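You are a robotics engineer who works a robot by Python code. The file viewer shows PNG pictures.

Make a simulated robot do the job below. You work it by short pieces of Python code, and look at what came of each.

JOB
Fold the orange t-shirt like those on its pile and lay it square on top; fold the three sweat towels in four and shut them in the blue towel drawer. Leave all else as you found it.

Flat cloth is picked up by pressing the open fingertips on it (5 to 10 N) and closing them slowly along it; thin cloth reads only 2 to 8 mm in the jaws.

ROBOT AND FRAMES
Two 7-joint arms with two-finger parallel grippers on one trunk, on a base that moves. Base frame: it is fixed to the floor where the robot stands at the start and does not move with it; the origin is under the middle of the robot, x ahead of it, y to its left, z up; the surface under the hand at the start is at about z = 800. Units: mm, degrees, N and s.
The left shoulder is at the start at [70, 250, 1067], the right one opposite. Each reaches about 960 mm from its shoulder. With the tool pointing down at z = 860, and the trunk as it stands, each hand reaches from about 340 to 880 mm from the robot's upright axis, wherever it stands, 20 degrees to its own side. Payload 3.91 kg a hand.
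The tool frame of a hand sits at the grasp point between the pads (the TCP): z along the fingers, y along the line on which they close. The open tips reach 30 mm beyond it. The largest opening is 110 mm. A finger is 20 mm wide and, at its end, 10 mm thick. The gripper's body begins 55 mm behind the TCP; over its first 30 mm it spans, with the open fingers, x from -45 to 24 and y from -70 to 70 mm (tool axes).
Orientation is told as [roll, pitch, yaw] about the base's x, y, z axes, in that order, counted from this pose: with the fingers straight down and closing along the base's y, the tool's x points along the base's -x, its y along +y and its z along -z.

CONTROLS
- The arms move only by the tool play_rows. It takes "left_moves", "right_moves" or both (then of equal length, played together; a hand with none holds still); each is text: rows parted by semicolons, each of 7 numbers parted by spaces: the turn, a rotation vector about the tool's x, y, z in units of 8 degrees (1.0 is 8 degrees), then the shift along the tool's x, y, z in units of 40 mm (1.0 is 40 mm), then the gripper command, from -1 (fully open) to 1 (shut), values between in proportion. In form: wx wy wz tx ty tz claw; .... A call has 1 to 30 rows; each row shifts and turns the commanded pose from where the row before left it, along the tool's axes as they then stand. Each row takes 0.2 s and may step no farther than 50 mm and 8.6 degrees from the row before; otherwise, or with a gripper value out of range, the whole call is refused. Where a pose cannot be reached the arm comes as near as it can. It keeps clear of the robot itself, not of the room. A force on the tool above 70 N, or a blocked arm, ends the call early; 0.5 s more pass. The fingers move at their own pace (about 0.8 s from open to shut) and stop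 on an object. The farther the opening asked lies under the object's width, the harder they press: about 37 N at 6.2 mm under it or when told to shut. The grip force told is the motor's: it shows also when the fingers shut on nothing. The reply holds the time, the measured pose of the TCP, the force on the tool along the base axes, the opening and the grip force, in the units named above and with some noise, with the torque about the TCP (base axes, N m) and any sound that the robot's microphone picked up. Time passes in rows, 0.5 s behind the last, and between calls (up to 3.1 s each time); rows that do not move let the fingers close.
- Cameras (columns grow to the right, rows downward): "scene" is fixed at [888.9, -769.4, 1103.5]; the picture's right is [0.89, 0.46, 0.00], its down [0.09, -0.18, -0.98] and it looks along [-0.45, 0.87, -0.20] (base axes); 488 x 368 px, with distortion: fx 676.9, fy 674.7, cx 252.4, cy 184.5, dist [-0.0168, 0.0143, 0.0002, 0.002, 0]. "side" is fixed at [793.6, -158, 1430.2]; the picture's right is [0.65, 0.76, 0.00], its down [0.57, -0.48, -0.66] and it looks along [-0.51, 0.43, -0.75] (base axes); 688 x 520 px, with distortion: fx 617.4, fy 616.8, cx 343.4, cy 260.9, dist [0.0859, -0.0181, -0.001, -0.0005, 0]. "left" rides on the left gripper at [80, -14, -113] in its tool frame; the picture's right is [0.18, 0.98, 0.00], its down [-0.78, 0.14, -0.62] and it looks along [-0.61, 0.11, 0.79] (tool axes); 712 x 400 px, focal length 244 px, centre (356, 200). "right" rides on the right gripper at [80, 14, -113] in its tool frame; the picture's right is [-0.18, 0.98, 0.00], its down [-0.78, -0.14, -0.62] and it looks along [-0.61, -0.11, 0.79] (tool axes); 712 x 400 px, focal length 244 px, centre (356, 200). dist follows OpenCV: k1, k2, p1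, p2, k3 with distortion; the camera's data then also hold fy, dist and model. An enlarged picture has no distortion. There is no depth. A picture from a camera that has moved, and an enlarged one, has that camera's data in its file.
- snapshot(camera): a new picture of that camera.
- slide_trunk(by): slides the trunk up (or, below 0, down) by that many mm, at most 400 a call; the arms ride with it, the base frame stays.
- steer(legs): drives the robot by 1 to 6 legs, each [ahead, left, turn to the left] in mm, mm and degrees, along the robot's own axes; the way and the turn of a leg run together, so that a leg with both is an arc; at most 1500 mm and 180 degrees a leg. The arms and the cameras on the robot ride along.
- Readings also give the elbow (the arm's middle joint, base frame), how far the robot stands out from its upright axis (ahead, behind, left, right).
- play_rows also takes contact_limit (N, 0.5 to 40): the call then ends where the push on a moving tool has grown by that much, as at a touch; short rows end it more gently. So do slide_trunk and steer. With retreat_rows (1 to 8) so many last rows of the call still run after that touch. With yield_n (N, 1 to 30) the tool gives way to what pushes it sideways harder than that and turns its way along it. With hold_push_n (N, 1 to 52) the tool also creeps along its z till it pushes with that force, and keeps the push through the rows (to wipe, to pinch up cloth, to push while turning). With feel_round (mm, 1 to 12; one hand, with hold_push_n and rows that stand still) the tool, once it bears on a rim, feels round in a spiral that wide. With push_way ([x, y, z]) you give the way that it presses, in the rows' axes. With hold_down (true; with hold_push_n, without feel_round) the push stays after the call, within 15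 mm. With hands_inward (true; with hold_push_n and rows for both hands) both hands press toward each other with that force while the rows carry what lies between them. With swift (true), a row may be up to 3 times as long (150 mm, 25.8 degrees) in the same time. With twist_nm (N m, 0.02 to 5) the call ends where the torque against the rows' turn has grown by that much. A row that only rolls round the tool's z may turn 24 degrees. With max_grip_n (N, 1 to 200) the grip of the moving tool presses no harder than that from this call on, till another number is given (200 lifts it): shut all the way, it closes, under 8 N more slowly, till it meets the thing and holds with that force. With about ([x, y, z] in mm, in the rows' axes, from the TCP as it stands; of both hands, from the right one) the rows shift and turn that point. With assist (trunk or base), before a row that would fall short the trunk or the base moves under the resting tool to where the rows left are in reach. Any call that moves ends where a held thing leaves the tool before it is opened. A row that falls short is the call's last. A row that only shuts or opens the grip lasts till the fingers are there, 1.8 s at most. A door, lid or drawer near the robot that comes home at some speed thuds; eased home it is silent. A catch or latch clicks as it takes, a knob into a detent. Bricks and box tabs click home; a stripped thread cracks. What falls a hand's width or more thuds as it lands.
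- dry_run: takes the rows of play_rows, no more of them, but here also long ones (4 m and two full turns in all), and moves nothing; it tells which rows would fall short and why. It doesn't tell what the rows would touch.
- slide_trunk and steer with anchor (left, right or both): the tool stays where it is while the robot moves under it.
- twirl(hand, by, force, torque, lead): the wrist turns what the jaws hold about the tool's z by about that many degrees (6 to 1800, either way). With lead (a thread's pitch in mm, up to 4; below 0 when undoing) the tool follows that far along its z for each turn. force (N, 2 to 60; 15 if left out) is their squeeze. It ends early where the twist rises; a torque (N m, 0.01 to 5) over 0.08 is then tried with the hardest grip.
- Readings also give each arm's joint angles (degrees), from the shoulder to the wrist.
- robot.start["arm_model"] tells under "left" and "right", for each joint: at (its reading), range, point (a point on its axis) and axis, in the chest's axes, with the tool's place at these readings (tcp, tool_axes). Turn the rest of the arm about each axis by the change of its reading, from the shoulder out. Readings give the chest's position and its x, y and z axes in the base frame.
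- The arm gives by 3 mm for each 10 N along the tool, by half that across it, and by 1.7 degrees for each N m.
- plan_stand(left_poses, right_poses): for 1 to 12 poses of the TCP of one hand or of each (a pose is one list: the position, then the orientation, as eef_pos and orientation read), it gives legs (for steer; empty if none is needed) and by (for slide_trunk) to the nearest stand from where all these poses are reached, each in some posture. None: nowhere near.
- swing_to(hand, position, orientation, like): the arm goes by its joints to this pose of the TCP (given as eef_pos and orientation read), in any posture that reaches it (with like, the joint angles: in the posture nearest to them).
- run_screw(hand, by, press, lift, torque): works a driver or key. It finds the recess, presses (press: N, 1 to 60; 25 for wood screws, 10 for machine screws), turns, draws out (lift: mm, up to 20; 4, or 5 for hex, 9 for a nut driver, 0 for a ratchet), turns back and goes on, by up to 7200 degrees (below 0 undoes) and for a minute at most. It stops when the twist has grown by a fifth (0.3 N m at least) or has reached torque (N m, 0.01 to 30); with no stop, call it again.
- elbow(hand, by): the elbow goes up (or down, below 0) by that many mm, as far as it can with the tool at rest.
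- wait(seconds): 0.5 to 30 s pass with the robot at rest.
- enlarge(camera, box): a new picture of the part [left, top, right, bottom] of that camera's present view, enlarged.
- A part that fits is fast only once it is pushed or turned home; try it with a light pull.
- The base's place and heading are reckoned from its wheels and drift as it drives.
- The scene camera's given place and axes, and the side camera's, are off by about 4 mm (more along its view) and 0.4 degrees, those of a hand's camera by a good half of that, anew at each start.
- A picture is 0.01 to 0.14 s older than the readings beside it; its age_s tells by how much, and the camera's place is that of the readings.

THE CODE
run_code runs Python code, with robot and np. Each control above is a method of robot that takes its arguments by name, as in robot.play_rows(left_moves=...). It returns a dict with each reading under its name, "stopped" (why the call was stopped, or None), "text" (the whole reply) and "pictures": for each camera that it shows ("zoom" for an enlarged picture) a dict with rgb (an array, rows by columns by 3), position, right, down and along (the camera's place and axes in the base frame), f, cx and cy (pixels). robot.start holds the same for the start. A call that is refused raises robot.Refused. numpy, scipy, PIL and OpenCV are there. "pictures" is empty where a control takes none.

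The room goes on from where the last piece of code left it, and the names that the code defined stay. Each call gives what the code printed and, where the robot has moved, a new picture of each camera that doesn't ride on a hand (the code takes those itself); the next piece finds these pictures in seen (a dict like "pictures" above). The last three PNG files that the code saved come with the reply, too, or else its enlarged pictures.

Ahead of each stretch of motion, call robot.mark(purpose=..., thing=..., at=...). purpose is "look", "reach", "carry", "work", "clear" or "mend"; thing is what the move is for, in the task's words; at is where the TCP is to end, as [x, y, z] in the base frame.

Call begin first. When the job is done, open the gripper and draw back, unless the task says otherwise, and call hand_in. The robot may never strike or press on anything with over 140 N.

Request:
begin()

```text
The code runs in /workdir/runs/start0.
t: 0.0
left_eef_pos: [491.7, 448.5, 1028.9]
left_orientation: [0.0, 0.2, -0.2]
left_contact_force: [0.0, 0.0, 0.0]
left_moment: [0.0, 0.0, 0.0]
left_gripper_width: 110.1
left_grip_force: 0.1
left_joint angles: [139.1, 72.2, -124.6, 107.7, 106.8, -98.1, 32.0]
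left_elbow: [169.3, 626.1, 1164.1]
right_eef_pos: [422.8, -12.0, 947.5]
right_orientation: [0.1, 0.5, -0.4]
right_contact_force: [0.0, 0.0, 0.0]
right_moment: [0.0, 0.0, 0.0]
right_gripper_width: 110.1
right_grip_force: 0.1
right_joint angles: [92.7, 21.8, -81.0, 118.5, 97.3, -97.3, 97.8]
right_elbow: [447.9, -380.1, 1088.0]
trunk travel left (down, up): [-502.0, 438.0]
robot x, y, heading: [1.5, -1.3, 0.1]
stands out: [550.0, 290.0, 710.0, 440.0]
chest position: [3.5, 1.7, 1066.8]
chest axes: [[1.0, 0.0, -0.0034], [0.0, 1.0, -0.0015], [0.0034, 0.0015, 1.0]]
at 0 s; pictures: scene, side
```

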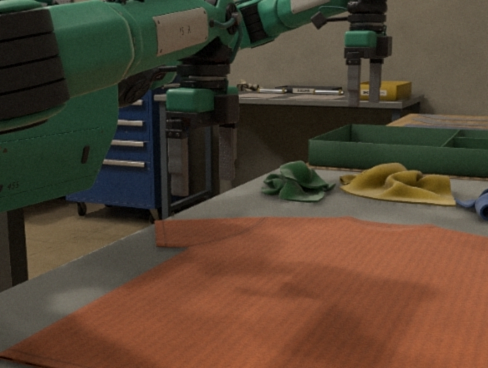

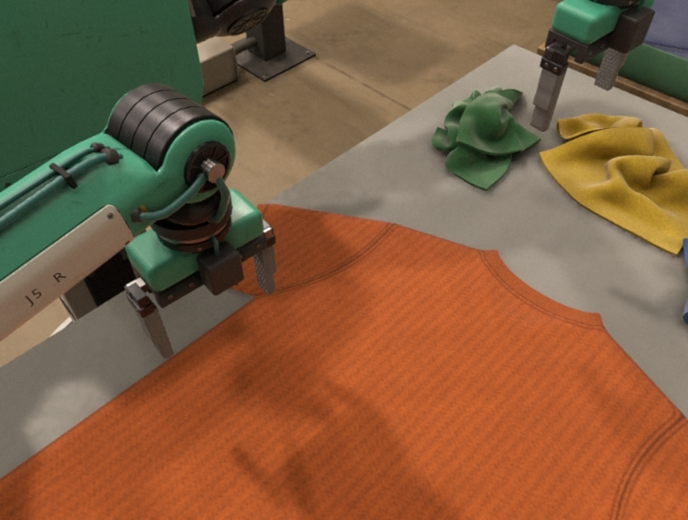

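```python
from PIL import Image
import cv2, os
print(robot.start.keys())
print(robot.start['text'] if 'text' in robot.start else '')
print(robot.start['arm_model'])
def save(p,name,scale=1):
    im=Image.fromarray(np.asarray(p['rgb']).astype(np.uint8))
    if scale!=1: im=im.resize((int(im.width*scale),int(im.height*scale)),Image.LANCZOS)
    im.save(name)
for c in ['left','right']:
    r=robot.snapshot(camera=c)
    p=r['pictures'][c]
    print({k:v for k,v in p.items() if k!='rgb'})
    save(p,c+'0.png',2)
    globals()['p0_'+c]=p
print({k:v for k,v in robot.start['pictures']['side'].items() if k!='rgb'})
```

```text
dict_keys(['stopped', 'text', 't', 'left_eef_pos', 'left_orientation', 'left_contact_force', 'left_moment', 'left_gripper_width', 'left_grip_force', 'left_joint angles', 'left_elbow', 'right_eef_pos', 'right_orientation', 'right_contact_force', 'right_moment', 'right_gripper_width', 'right_grip_force', 'right_joint angles', 'right_elbow', 'trunk travel left (down, up)', 'robot x, y, heading', 'stands out', 'chest position', 'chest axes', 'pictures', 'arm_model'])
t: 0.0
left_eef_pos: [491.7, 448.5, 1028.9]
left_orientation: [0.0, 0.2, -0.2]
left_contact_force: [0.0, 0.0, 0.0]
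left_moment: [0.0, 0.0, 0.0]
left_gripper_width: 110.1
left_grip_force: 0.1
left_joint angles: [139.1, 72.2, -124.6, 107.7, 106.8, -98.1, 32.0]
left_elbow: [169.3, 626.1, 1164.1]
right_eef_pos: [422.8, -12.0, 947.5]
right_orientation: [0.1, 0.5, -0.4]
right_contact_force: [0.0, 0.0, 0.0]
right_moment: [0.0, 0.0, 0.0]
right_gripper_width: 110.1
right_grip_force: 0.1
right_joint angles: [92.7, 21.8, -81.0, 118.5, 97.3, -97.3, 97.8]
right_elbow: [447.9, -380.1, 1088.0]
trunk travel left (down, up): [-502.0, 438.0]
robot x, y, heading: [1.5, -1.3, 0.1]
stands out: [550.0, 290.0, 710.0, 440.0]
chest position: [3.5, 1.7, 1066.8]
chest axes: [[1.0, 0.0, -0.0034], [0.0, 1.0, -0.0015], [0.0034, 0.0015, 1.0]]
{'left': {'at': [139.14, 72.18, -124.63, 107.66, 106.8, -98.08, 32.02], 'range': [[-66.0, 170.0], [-23.0, 147.0], [-147.0, 147.0], [2.0, 144.0], [-164.0, 164.0], [-115.0, 115.0], [-172.0, 172.0]], 'point': [[66.4, 172.8, 0.8], [66.4, 248.4, 0.9], [90.3, 362.6, 28.9], [165.0, 624.1, 98.8], [273.6, 578.0, 121.4], [484.1, 445.0, 157.2], [484.3, 445.1, 102.2]], 'axis': [[0.0, -1.0, -0.0015], [-0.7585, -0.001, 0.6517], [-0.1995, -0.9517, -0.2336], [0.2716, 0.1753, -0.9463], [-0.8367, 0.529, -0.1421], [-0.5339, -0.8456, -0.0044], [-0.0037, -0.0028, 1.0]], 'slides': [False, False, False, False, False, False, False], 'tcp': [484.8, 445.5, -32.8], 'tool_axes': [[-1.0, 0.0043, -0.0037], [0.0043, 1.0, 0.0028], [0.0037, 0.0028, -1.0]]}, 'right': {'at': [92.72, 21.81, -81.03, 118.53, 97.28, -97.27, 97.82], 'range': [[-66.0, 170.0], [-23.0, 147.0], [-147.0, 147.0], [2.0, 144.0], [-164.0, 164.0], [-115.0, 115.0], [-172.0, 172.0]], 'point': [[66.4, -176.0, 0.3], [66.4, -251.6, 0.2], [177.7, -296.2, 5.8], [444.4, -381.9, 22.4], [449.0, -263.3, 40.5], [416.9, -16.0, 73.7], [416.8, -15.7, 18.7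]], 'axis': [[0.0, -1.0, -0.0015], [0.0508, 0.0015, -0.9987], [0.9272, -0.3717, 0.0466], [-0.1081, -0.1462, 0.9833], [-0.1278, 0.983, 0.1321], [0.9916, 0.129, -0.0007], [-0.0014, 0.0055, -1.0]], 'slides': [False, False, False, False, False, False, False], 'tcp': [416.6, -14.9, -116.2], 'tool_axes': [[-1.0, 0.007, 0.0014], [0.007, 1.0, 0.0055], [-0.0014, 0.0055, -1.0]]}}
{'position': array([ 411.7,  433.8, 1142.8]), 'right': array([-1.735e-01,  9.849e-01,  7.000e-04]), 'down': array([0.7777, 0.1365, 0.6136]), 'along': array([ 0.6042,  0.107 , -0.7896]), 'f': 243.9, 'cx': 356.0, 'cy': 200.0, 'age_s': 0.032}
{'position': array([ 343.4,    2.2, 1061.2]), 'right': array([0.1856, 0.9826, 0.0015]), 'down': array([ 0.7791, -0.1481,  0.6092]), 'along': array([ 0.5988, -0.1119, -0.793 ]), 'f': 243.9, 'cx': 356.0, 'cy': 200.0, 'age_s': 0.038}
{'position': array([ 793.6, -158. , 1430.2]), 'right': array([0.6463, 0.7631, 0.    ]), 'down': array([ 0.5717, -0.4842, -0.6623]), 'along': array([-0.5054,  0.428 , -0.7492]), 'f': 617.4, 'cx': 343.4, 'cy': 260.9, 'fy': 616.8, 'dist': array([ 0.0859, -0.0181, -0.001 , -0.0005,  0.    ]), 'model': 'radial', 'age_s': 0.023}
at 0 s; pictures: left0.png, right0.png
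```

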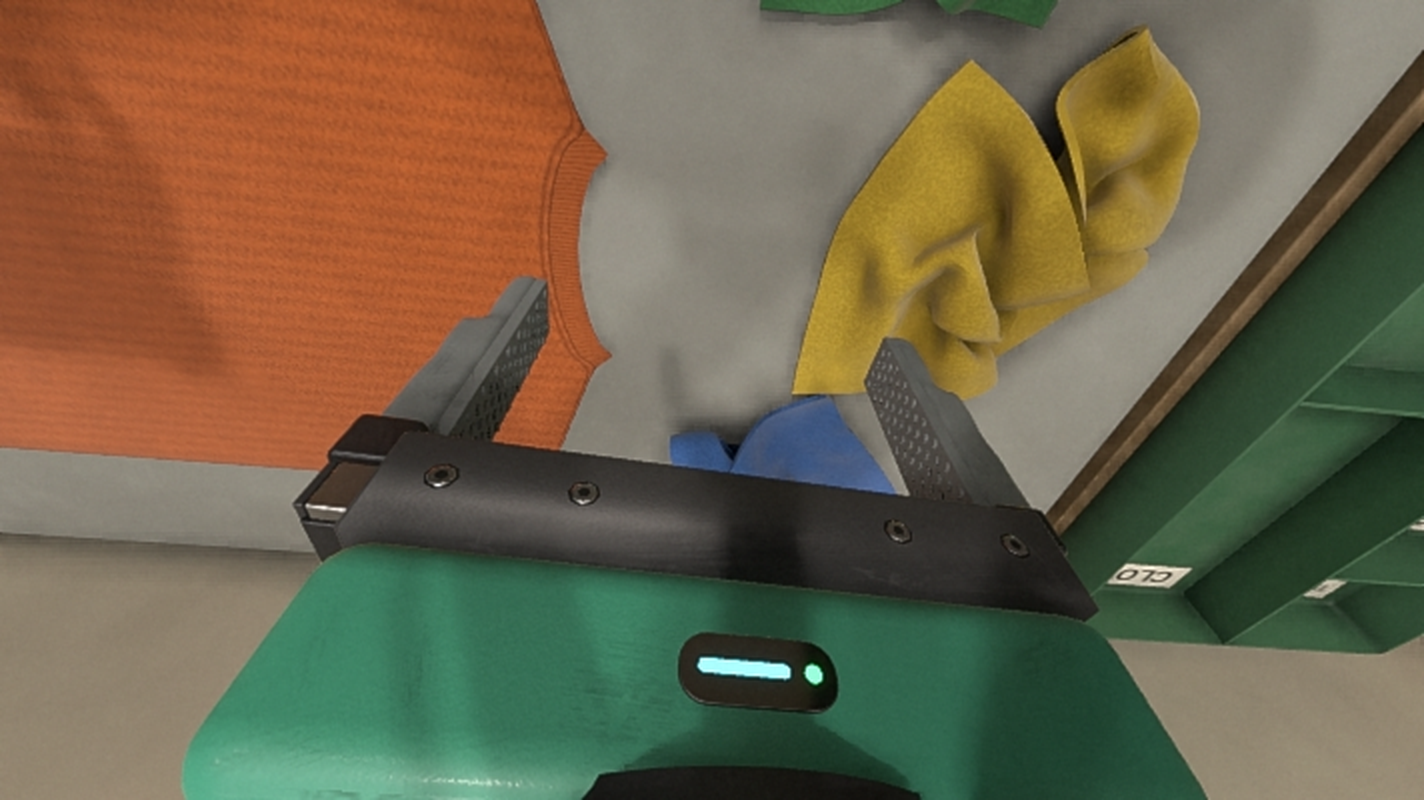

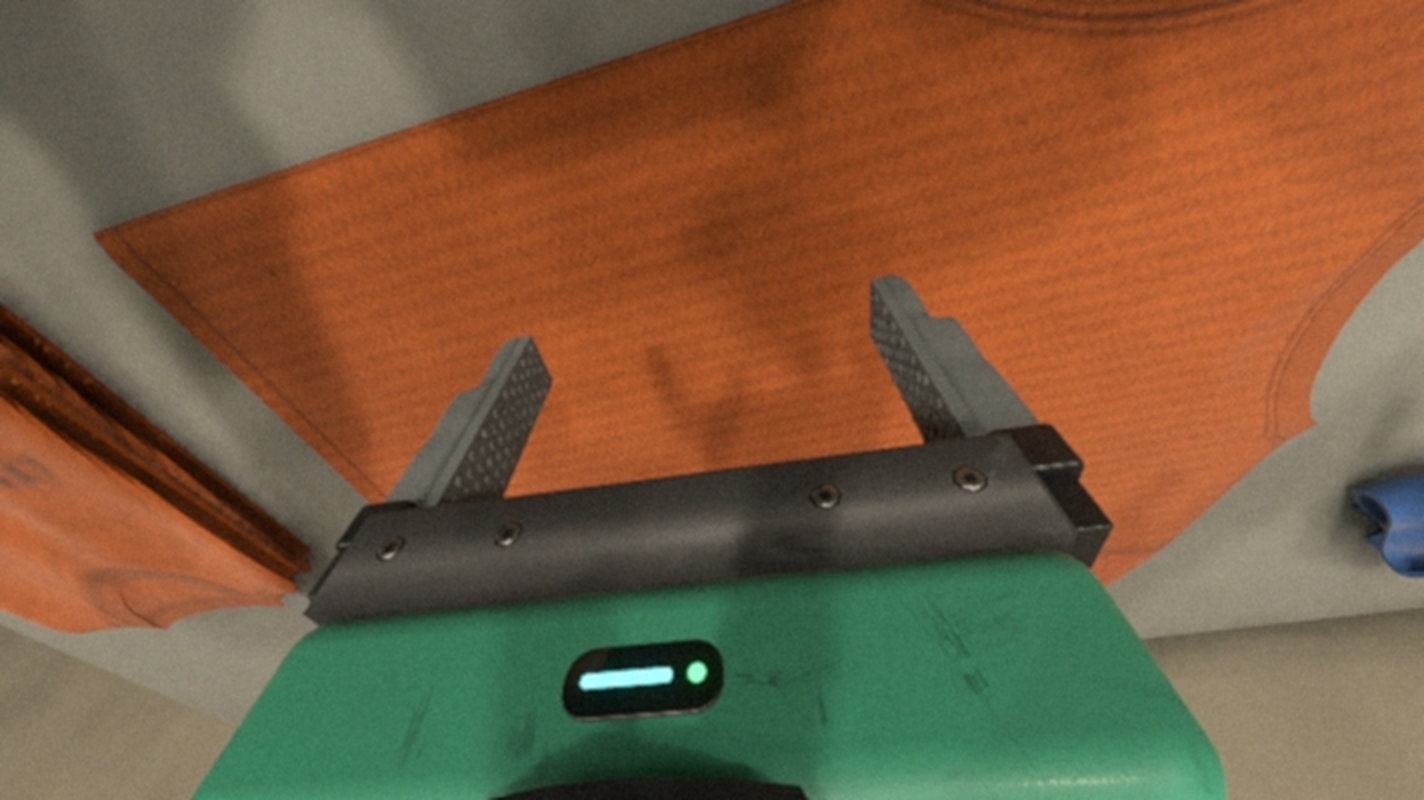

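```python
from PIL import ImageDraw
def proj(p,P):
    P=np.asarray(P,float); d=P-p['position']
    z=d@p['along']; x=d@p['right']/z; y=d@p['down']/z
    if p.get('dist') is not None:
        k1,k2,p1,p2,k3=p['dist']; r2=x*x+y*y
        rad=1+k1*r2+k2*r2**2+k3*r2**3
        x,y=x*rad+2*p1*x*y+p2*(r2+2*x*x), y*rad+p1*(r2+2*y*y)+2*p2*x*y
        z=np.where(r2>1.2,-1,z)
    return np.stack([p['cx']+p['f']*x,p['cy']+p.get('fy',p['f'])*y],-1),z
def ray(p,u,v):
    if p.get('dist') is not None:
        K=np.array([[p['f'],0,p['cx']],[0,p.get('fy',p['f']),p['cy']],[0,0,1]])
        x,y=cv2.undistortPoints(np.array([[[u,v]]],float),K,np.array(p['dist'],float))[0,0]
    else: x=(u-p['cx'])/p['f']; y=(v-p['cy'])/p['f']
    d=p['along']+x*p['right']+y*p['down']; return d/np.linalg.norm(d)
def onz(p,u,v,z=800):
    d=ray(p,u,v); t=(z-p['position'][2])/d[2]; return p['position']+t*d
def tri(*obs):
    A=np.zeros((3,3));b=np.zeros(3)
    for p,u,v in obs:
        d=ray(p,u,v);M=np.eye(3)-np.outer(d,d);A+=M;b+=M@p['position']
    X=np.linalg.solve(A,b)
    return X,[float(np.linalg.norm(np.cross(X-p['position'],ray(p,u,v)))) for p,u,v in obs]
def ortho(p,xr=(150,1150),yr=(-900,1000),z=800,s=0.8,grid=100,raw=False):
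    # image: up=+x, left=+y
    xs=xr[1]-(np.arange(int((xr[1]-xr[0])*s))+.5)/s; ys=yr[1]-(np.arange(int((yr[1]-yr[0])*s))+.5)/s
    X,Y=np.meshgrid(xs,ys,indexing='ij')
    uv,zz=proj(p,np.stack([X,Y,np.full_like(X,z)],-1))
    uv[zz<=0]=-100
    im=cv2.remap(np.asarray(p['rgb']).astype(np.uint8),uv[...,0].astype(np.float32),uv[...,1].astype(np.float32),cv2.INTER_CUBIC)
    if raw: return im
    return gridim(im,xr,yr,s,grid)
def gridim(im,xr,yr,s,grid):
    I=Image.fromarray(im); 
    if not grid: return I
    D=ImageDraw.Draw(I,'RGBA')
    for x in range(int(np.ceil(xr[0]/grid)*grid),int(xr[1])+1,grid):
        r=(xr[1]-x)*s; D.line([(0,r),(I.width,r)],fill=(255,255,255,60)); D.text((2,r-10),str(x),fill=(255,255,0))
    for y in range(int(np.ceil(yr[0]/grid)*grid),int(yr[1])+1,grid):
        c=(yr[1]-y)*s; D.line([(c,0),(c,I.height)],fill=(255,255,255,60)); D.text((c+2,2),str(y),fill=(0,255,255))
    return I
S0=robot.start['pictures']
ortho(S0['side']).save('a.png');ortho(p0_left).save('b.png');ortho(p0_right).save('c.png')
```

```text
at 0 s; pictures: a.png, b.png, c.png
```

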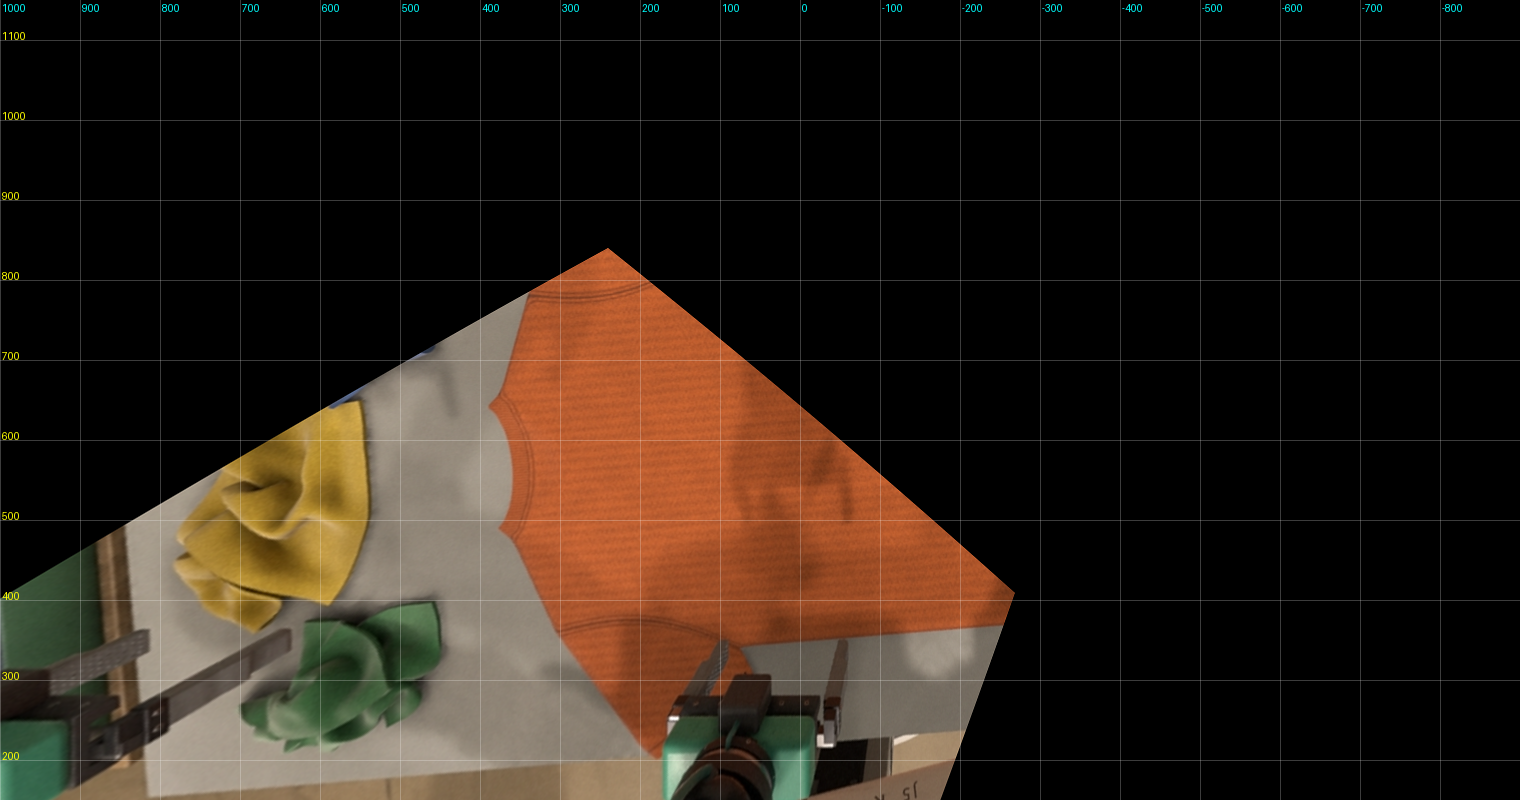

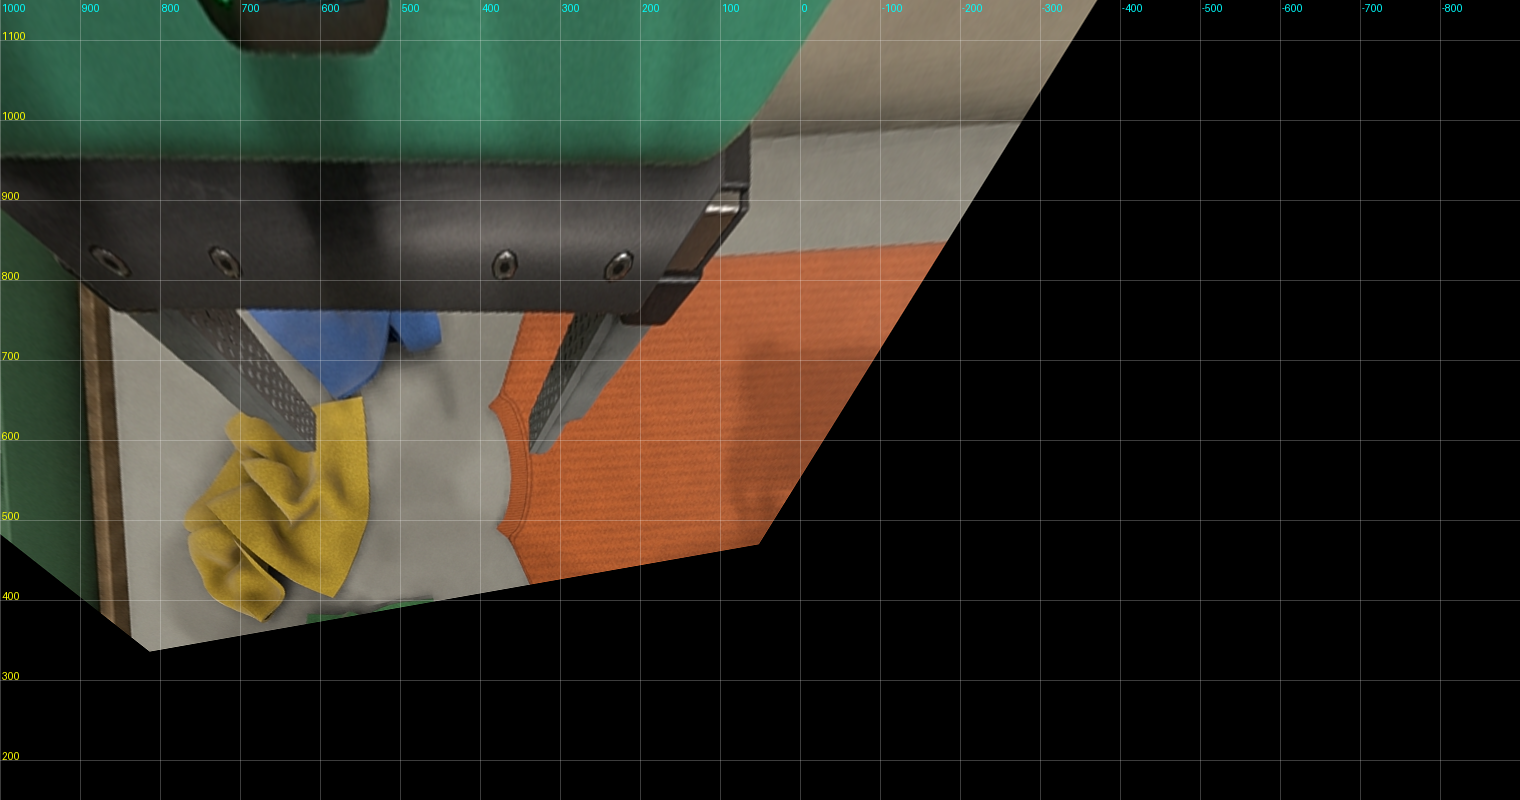

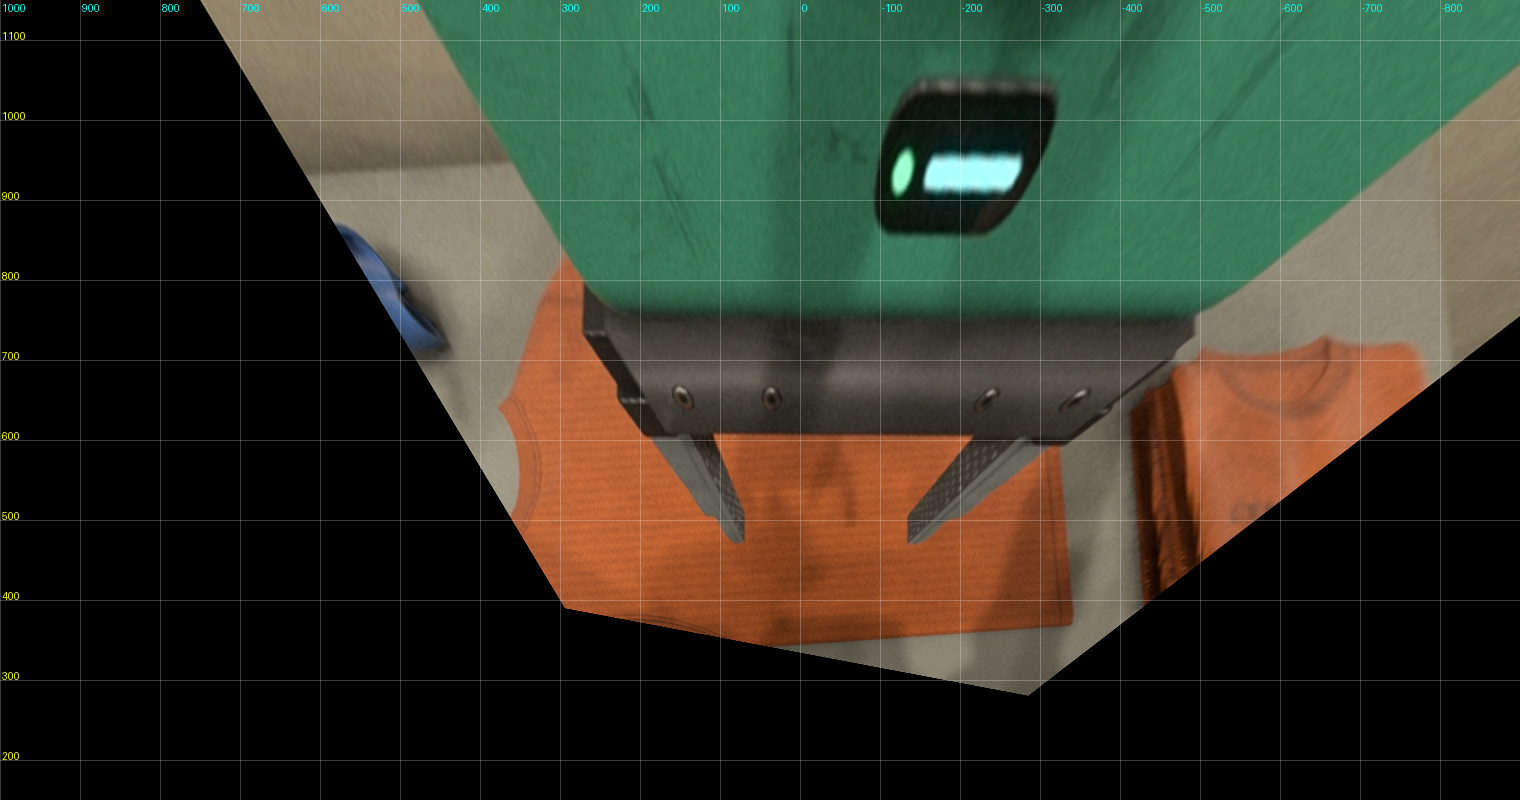

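```python
r=robot.enlarge(camera='scene',box=[40,70,240,230]); save(r['pictures']['zoom'],'a.png',1.5); print(r['pictures']['zoom']['rgb'].shape)
r=robot.enlarge(camera='scene',box=[240,40,488,230]); save(r['pictures']['zoom'],'b.png',2)
r=robot.enlarge(camera='side',box=[440,0,688,200]); save(r['pictures']['zoom'],'c.png',1.5)
```

```text
(372, 488, 3)
at 0 s; pictures: a.png, b.png, c.png
```

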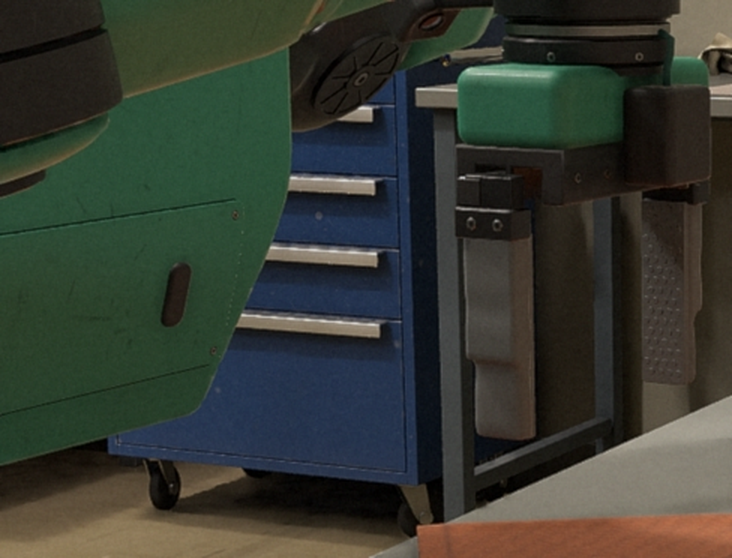

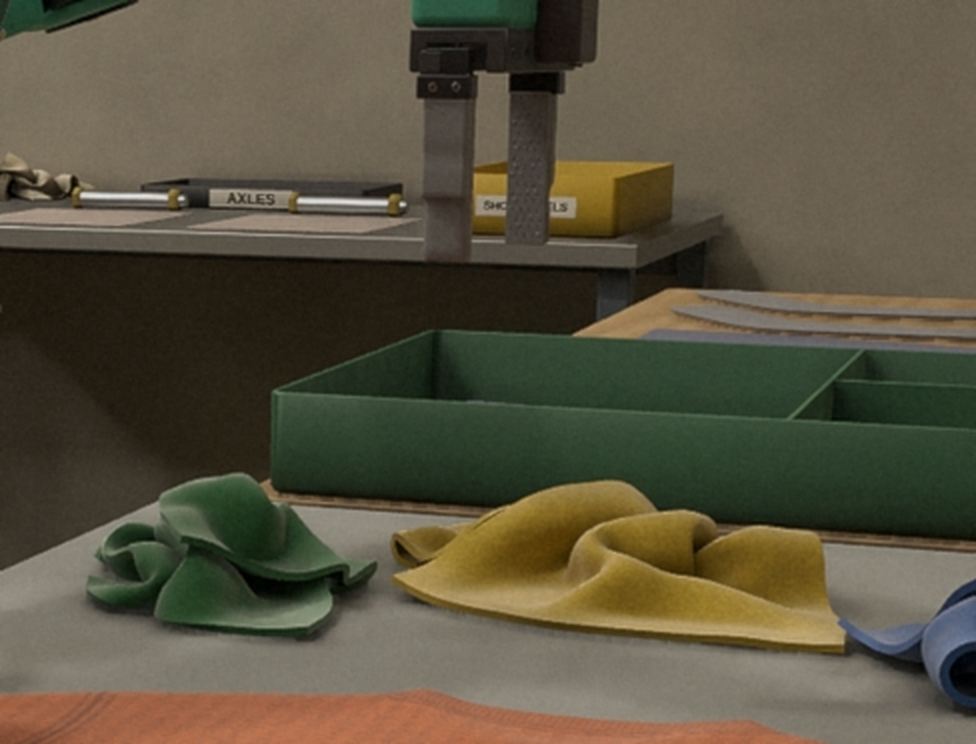

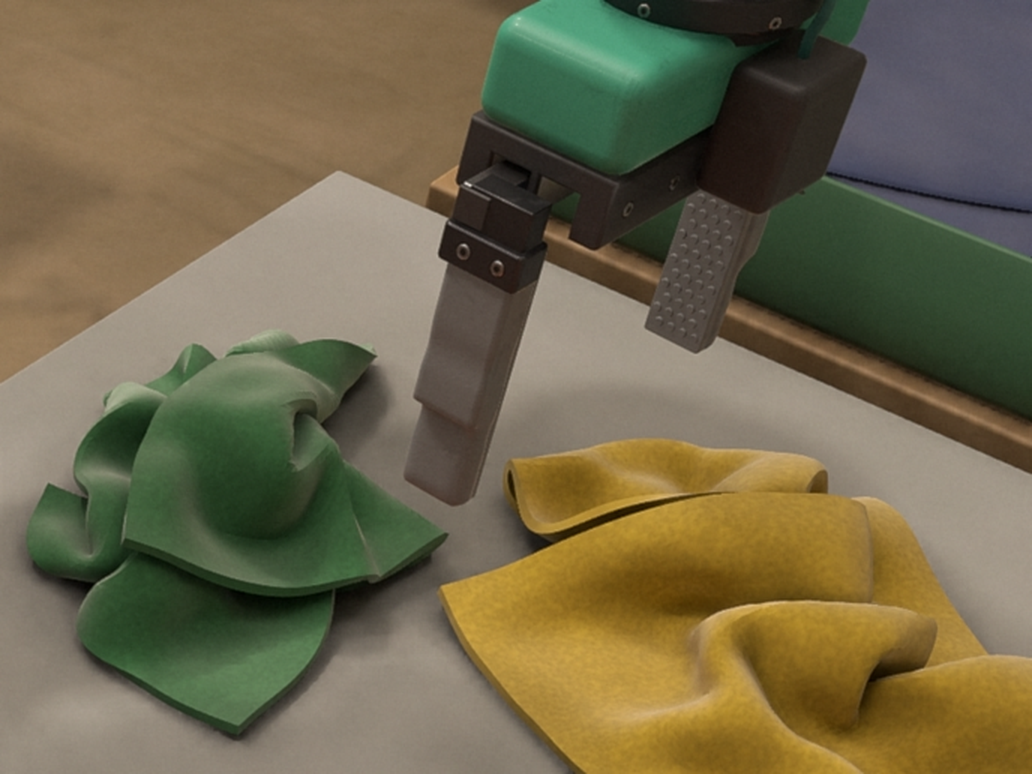

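```python
from scipy.spatial.transform import Rotation as Rot, Slerp
R0=np.diag([-1.,1,-1])
def RM(o): return Rot.from_euler('xyz',o,degrees=True).as_matrix()@R0
def OR(R): return Rot.from_matrix(R@R0.T).as_euler('xyz',degrees=True)
last=robot.start
G={'left':-1.,'right':-1.}
def gw(w): return float(np.clip(1-2*w/110.,-1,1))
def pose(h,r=None):
    r=r or last
    return np.array(r[h+'_eef_pos'],float),RM(r[h+'_orientation'])
print(RM(last['left_orientation'])@np.array([-.61,.11,.79]),p0_left['along'])
def rows_from(h,poses,start=None):
    p,R=start or pose(h); out=[]
    for q,Q,g in poses:
        t=R.T@(q-p)/40; w=Rot.from_matrix(R.T@Q).as_rotvec(degrees=True)/8
        out.append(' '.join('%.4f'%v for v in list(w)+list(t)+[g])); p,R=q,Q
    return out
def seg(p,R,q,Q,n,g0,g1=None,ease=False):
    g1=g0 if g1 is None else g1
    sl=Slerp([0,1],Rot.from_matrix([R,Q])); out=[]
    for i in range(1,n+1):
        s=i/n
        if ease: s=0.5*s+0.5*(3*s*s-2*s**3)
        out.append((p+(q-p)*s,sl(s).as_matrix(),g0+(g1-g0)*s))
    return out
def nsteps(p,R,q,Q,v=38,w=6.5):
    return max(1,int(np.ceil(max(np.linalg.norm(q-p)/v,np.degrees(Rot.from_matrix(R.T@Q).magnitude())/w))))
def brief(r):
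    s='t=%.1f stop=%s'%(r['t'],r['stopped'])
    for h in ['left','right']:
        s+='\n %s p=%s o=%s F=%s w=%.1f gf=%.1f q=%s'%(h[0],np.round(r[h+'_eef_pos'],1),np.round(r[h+'_orientation'],1),np.round(r[h+'_contact_force'],1),r[h+'_gripper_width'],r[h+'_grip_force'],np.round(r[h+'_joint angles']).astype(int))
    return s
def mk(L=None,Rr=None):
    kw={}
    if L is not None: kw['left_moves']=';'.join(rows_from('left',L))
    if Rr is not None: kw['right_moves']=';'.join(rows_from('right',Rr))
    return kw
pl,Rl=pose('left');pr,Rr_=pose('right')
L=seg(pl,Rl,np.array([560,300,1200.]),RM([0,0,0]),14,-1,ease=True)
Rr=seg(pr,Rr_,np.array([380,-400,1200.]),RM([0,0,0]),14,-1,ease=True)
r=robot.dry_run(**mk(L,Rr)); print(r['text'])
```

```text
[ 0.60761894  0.10787967 -0.79212448] [ 0.6042  0.107  -0.7896]
every row is in reach
at 0 s; pictures: scene, side
```

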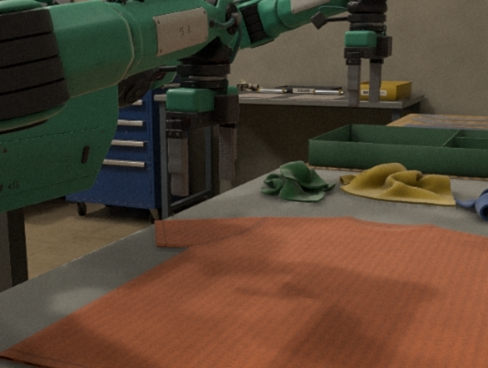

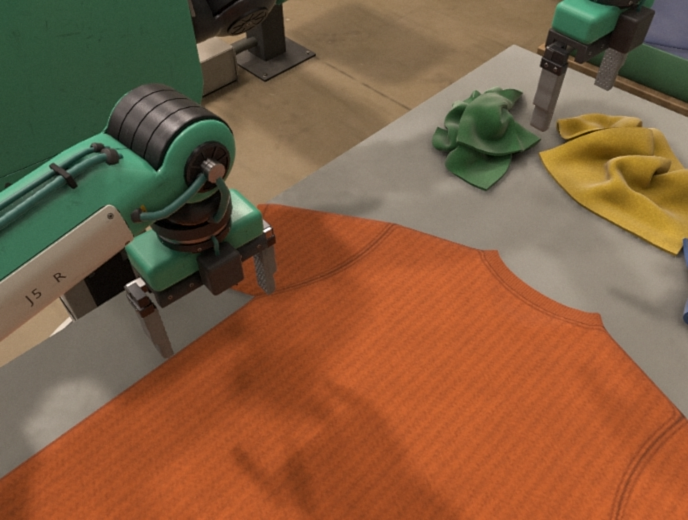

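```python
def play(L=None,Rr=None,**kw):
    global last
    r=robot.play_rows(**mk(L,Rr),**kw); last=r
    if L is not None: G['left']=L[-1][2]
    if Rr is not None: G['right']=Rr[-1][2]
    return r
def snap(c): return robot.snapshot(camera=c)['pictures'][c]
robot.mark(purpose='look',thing='orange t-shirt and its pile',at=[380,-400,1200])
r=play(L,Rr); print(r['text'])
p1_left=snap('left');p1_right=snap('right')
def rot180(p,name,s=2):
    im=Image.fromarray(np.asarray(p['rgb']).astype(np.uint8)); im.resize((int(im.width*s),int(im.height*s)),Image.LANCZOS).save(name)
save(p1_left,'a.png',2);save(p1_right,'b.png',2)
```

```text
t: 4.0
left_eef_pos: [558.2, 298.8, 1201.4]
left_orientation: [0.1, 0.2, -0.1]
left_contact_force: [0.0, -0.2, -0.1]
left_moment: [0.03, 0.01, 0.0]
left_gripper_width: 110.1
left_grip_force: 0.1
left_joint angles: [140.2, 43.6, -114.9, 86.9, 124.0, -104.0, 39.5]
left_elbow: [270.0, 513.1, 1293.0]
right_eef_pos: [378.3, -400.9, 1200.3]
right_orientation: [0.1, 0.1, -0.3]
right_contact_force: [0.1, -0.1, -0.1]
right_moment: [0.02, 0.01, 0.0]
right_gripper_width: 110.1
right_grip_force: 0.2
right_joint angles: [163.9, 68.3, -122.9, 110.8, 127.2, -115.5, 43.8]
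right_elbow: [125.9, -615.1, 1220.9]
left joints allow a turn about the tool's z of: [210.0, -140.0]
right joints allow a turn about the tool's z of: [130.0, -210.0]
trunk travel left (down, up): [-502.0, 438.0]
robot x, y, heading: [1.5, -1.3, 0.1]
stands out: [610.0, 290.0, 600.0, 700.0]
chest position: [2.9, -0.2, 1066.0]
chest axes: [[1.0, 0.0, -0.0027], [0.0, 1.0, 0.0003], [0.0027, -0.0003, 1.0]]
at 4 s; pictures: scene, side, a.png, b.png
```

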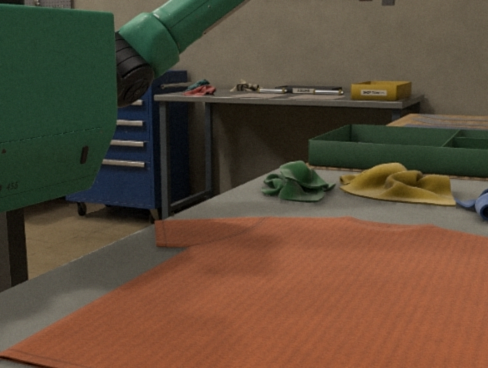

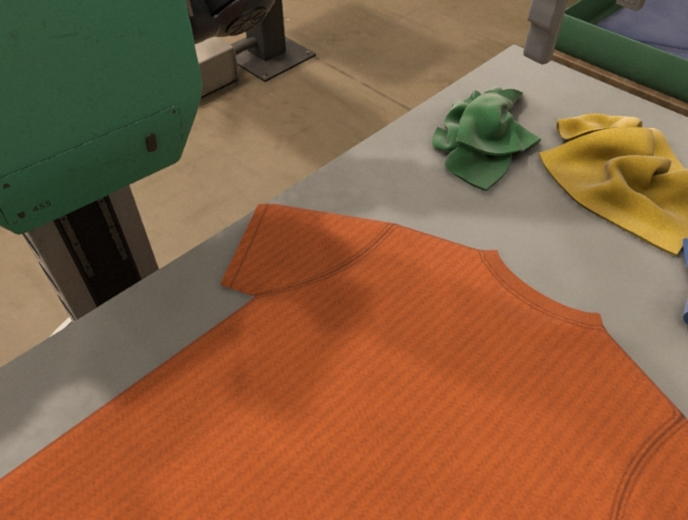

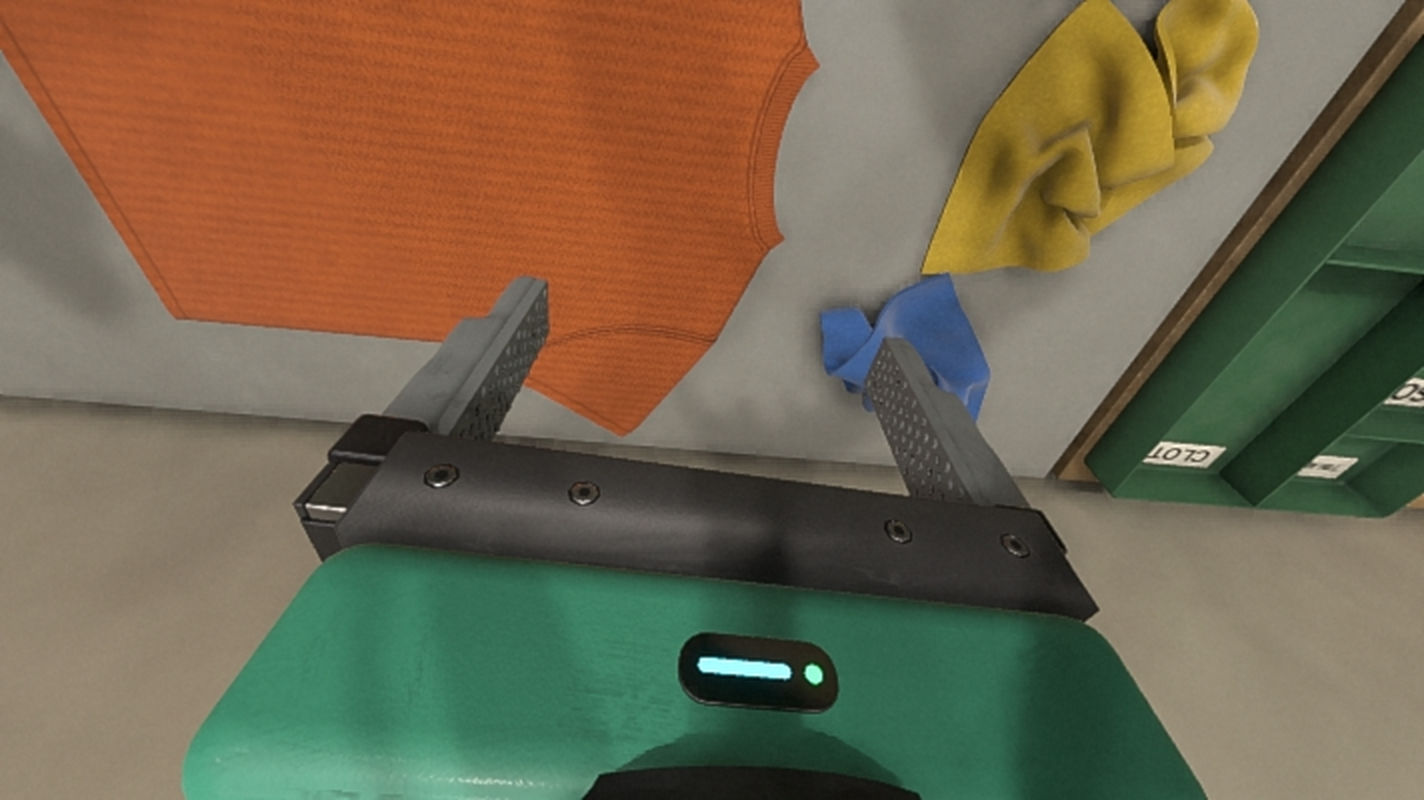

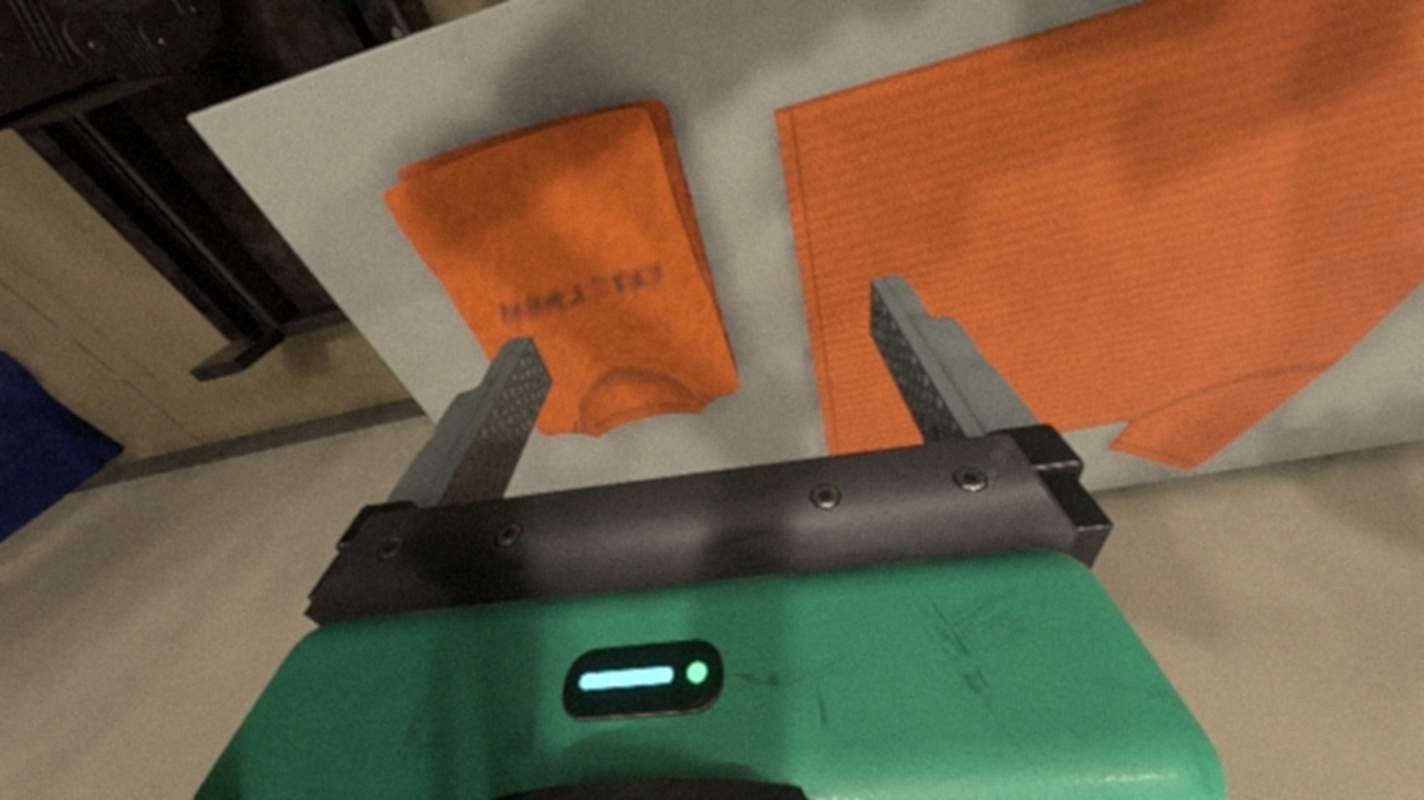

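```python
def zoom(c,box):
    return robot.enlarge(camera=c,box=box)['pictures']['zoom']
z1=zoom('right',[0,0,300,290]); save(z1,'a.png',2)
z2=zoom('right',[170,30,430,240]); save(z2,'b.png',2)
ortho(p1_right).save('c.png')
print(z2['rgb'].shape,{k:v for k,v in z2.items() if k!='rgb'})
```

```text
(400, 712, 3) {'position': array([ 298. , -386.6, 1313.6]), 'right': array([0.1838, 0.9829, 0.002 ]), 'down': array([ 0.7751, -0.1462,  0.6146]), 'along': array([ 0.6044, -0.1115, -0.7888]), 'f': 464.5, 'cx': 462.7, 'cy': 323.8, 'age_s': 0.048}
at 4 s; pictures: a.png, b.png, c.png
```

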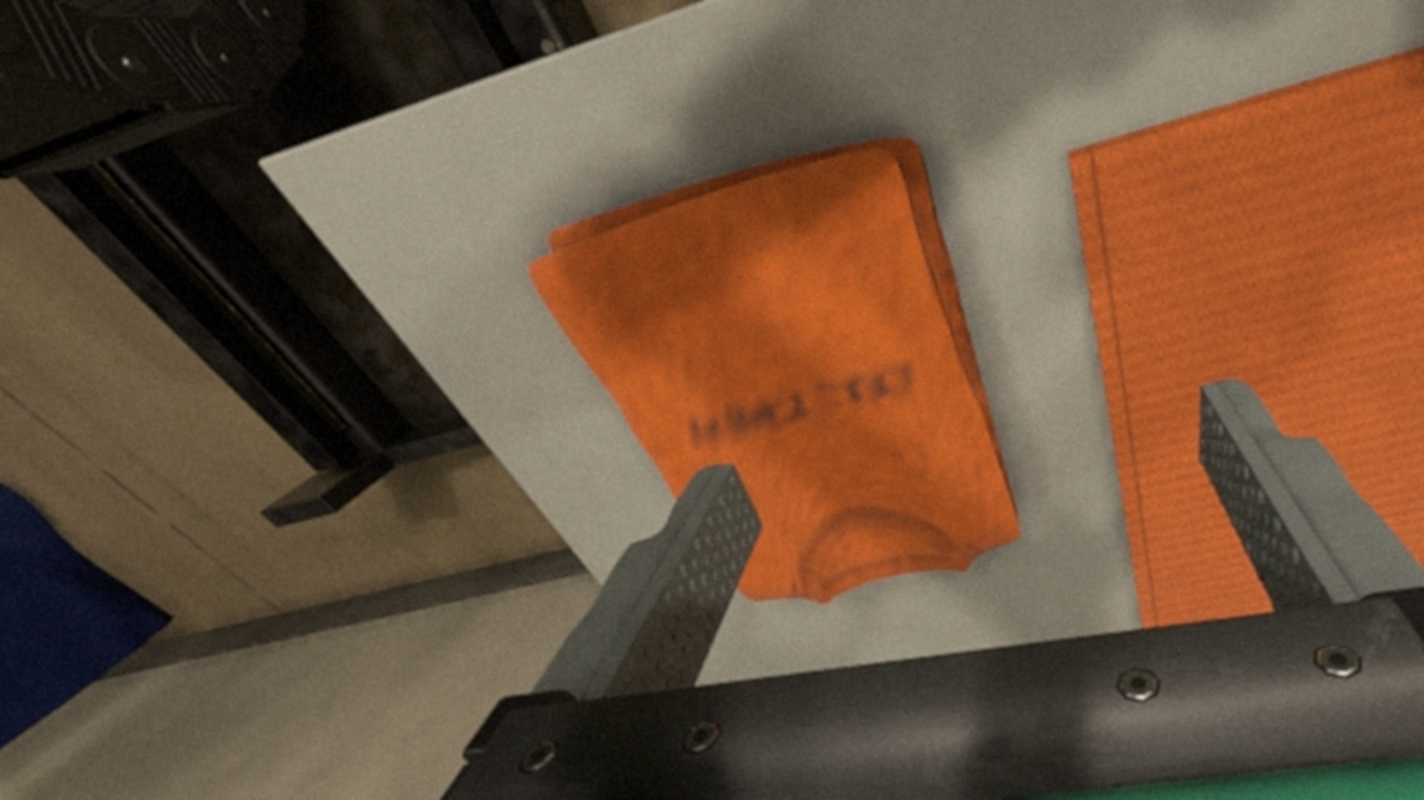

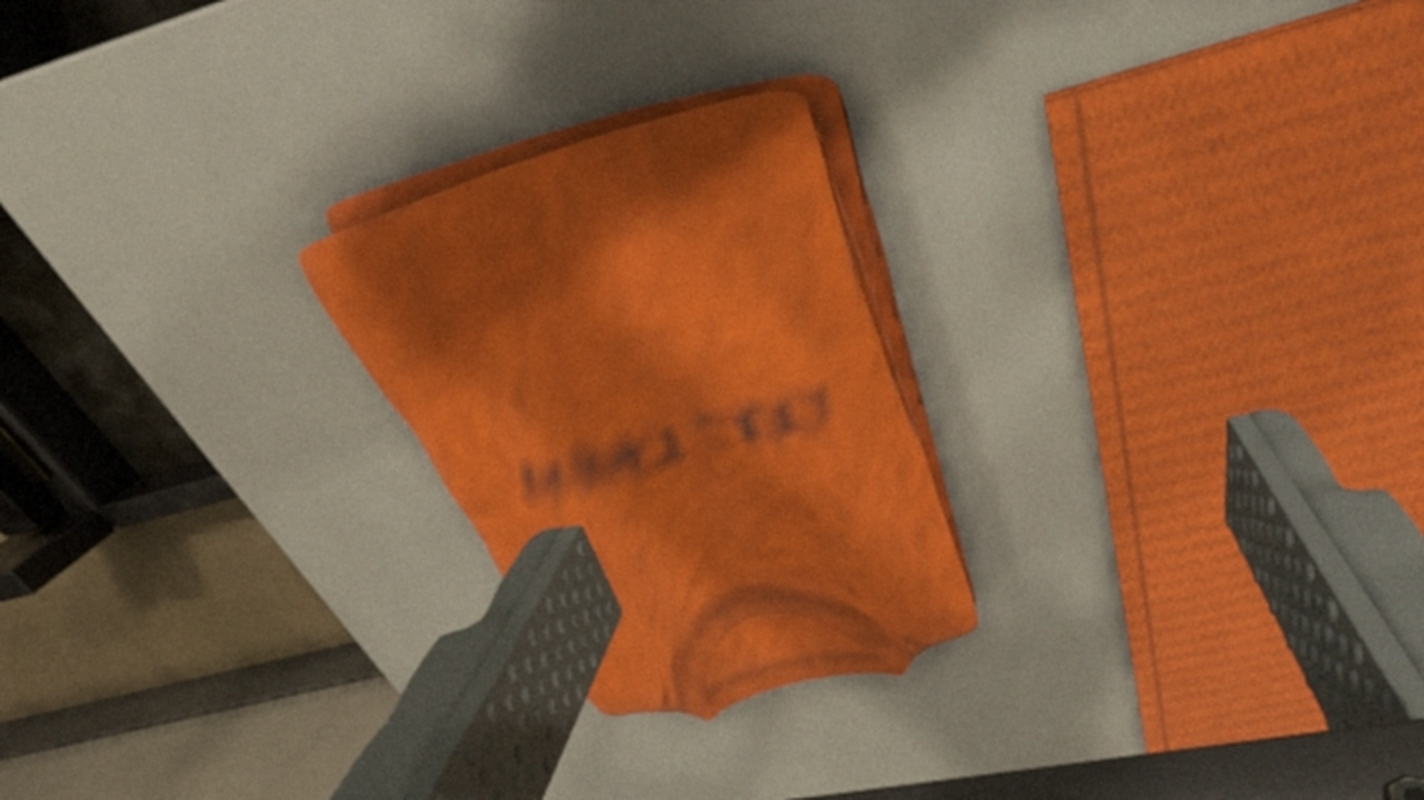

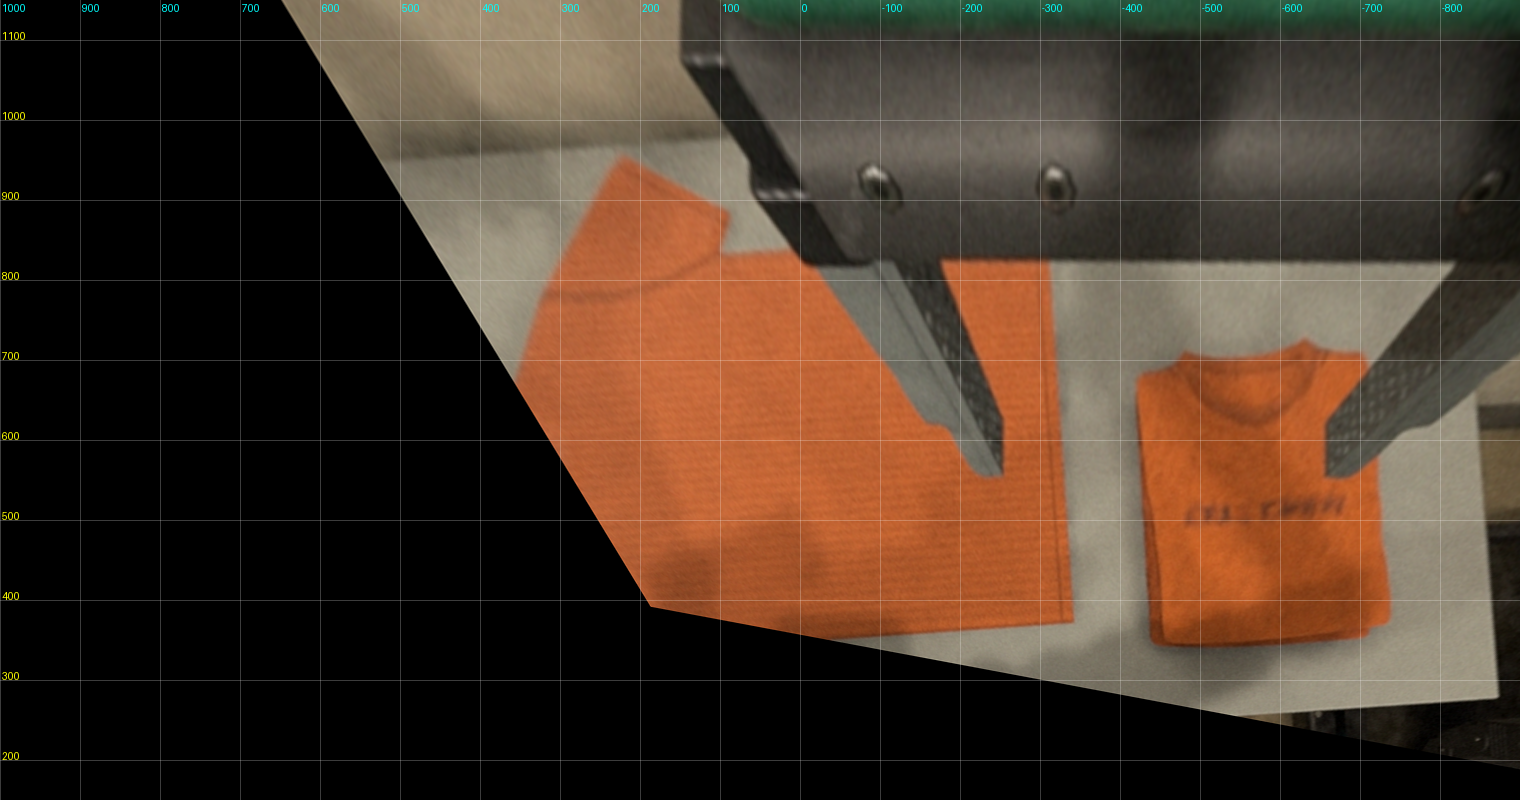

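```python
side=snap('side'); scene=snap('scene')
# pile collar tips
print('collarR',tri((p0_right,164/2,628/2),(z2,710/2,719/2)))
print('collarL',tri((p0_right,283/2,604/2),(z2,905/2,673/2)))
print('hem near',tri((p0_right,96/2,235/2),(p1_right,776/2,111/2),(scene,0,353)))
print('collar near',tri((p0_left,607/2,155/2),(side,497,250)))
print('collar far',tri((p0_left,612/2,355/2),(side,601,314),(p1_left,783/2,239/2),(p0_right,1317/2,425/2)))
ortho(p1_left,xr=(400,1050),yr=(-450,900),s=1.1).save('a.png')
ortho(side,xr=(150,850),yr=(-300,850),s=1.2).save('b.png')
ortho(z2,xr=(300,760),yr=(-780,-300),z=850,s=1.8,grid=50).save('c.png')
```

```text
collarR (array([ 712.61284725, -622.41165758,  814.51103788]), [2.634062542461574, 2.6340625424617365])
collarL (array([ 696.7509072 , -475.78143793,  813.97392963]), [2.8235996824288225, 2.8235996824288994])
hem near (array([ 372.9752466 , -334.99773096,  803.41544562]), [3.6553500999568627, 5.514899017776895, 6.273522573718698])
collar near (array([489.700549  , 378.73644392, 797.9423523 ]), [0.9818003963922656, 0.9818003963923349])
collar far (array([645.70763263, 390.3815238 , 796.53264663]), [1.4890985157723509, 2.860684733532013, 2.321500088584753, 4.04866120754178])
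at 4 s; pictures: a.png, b.png, c.png
```

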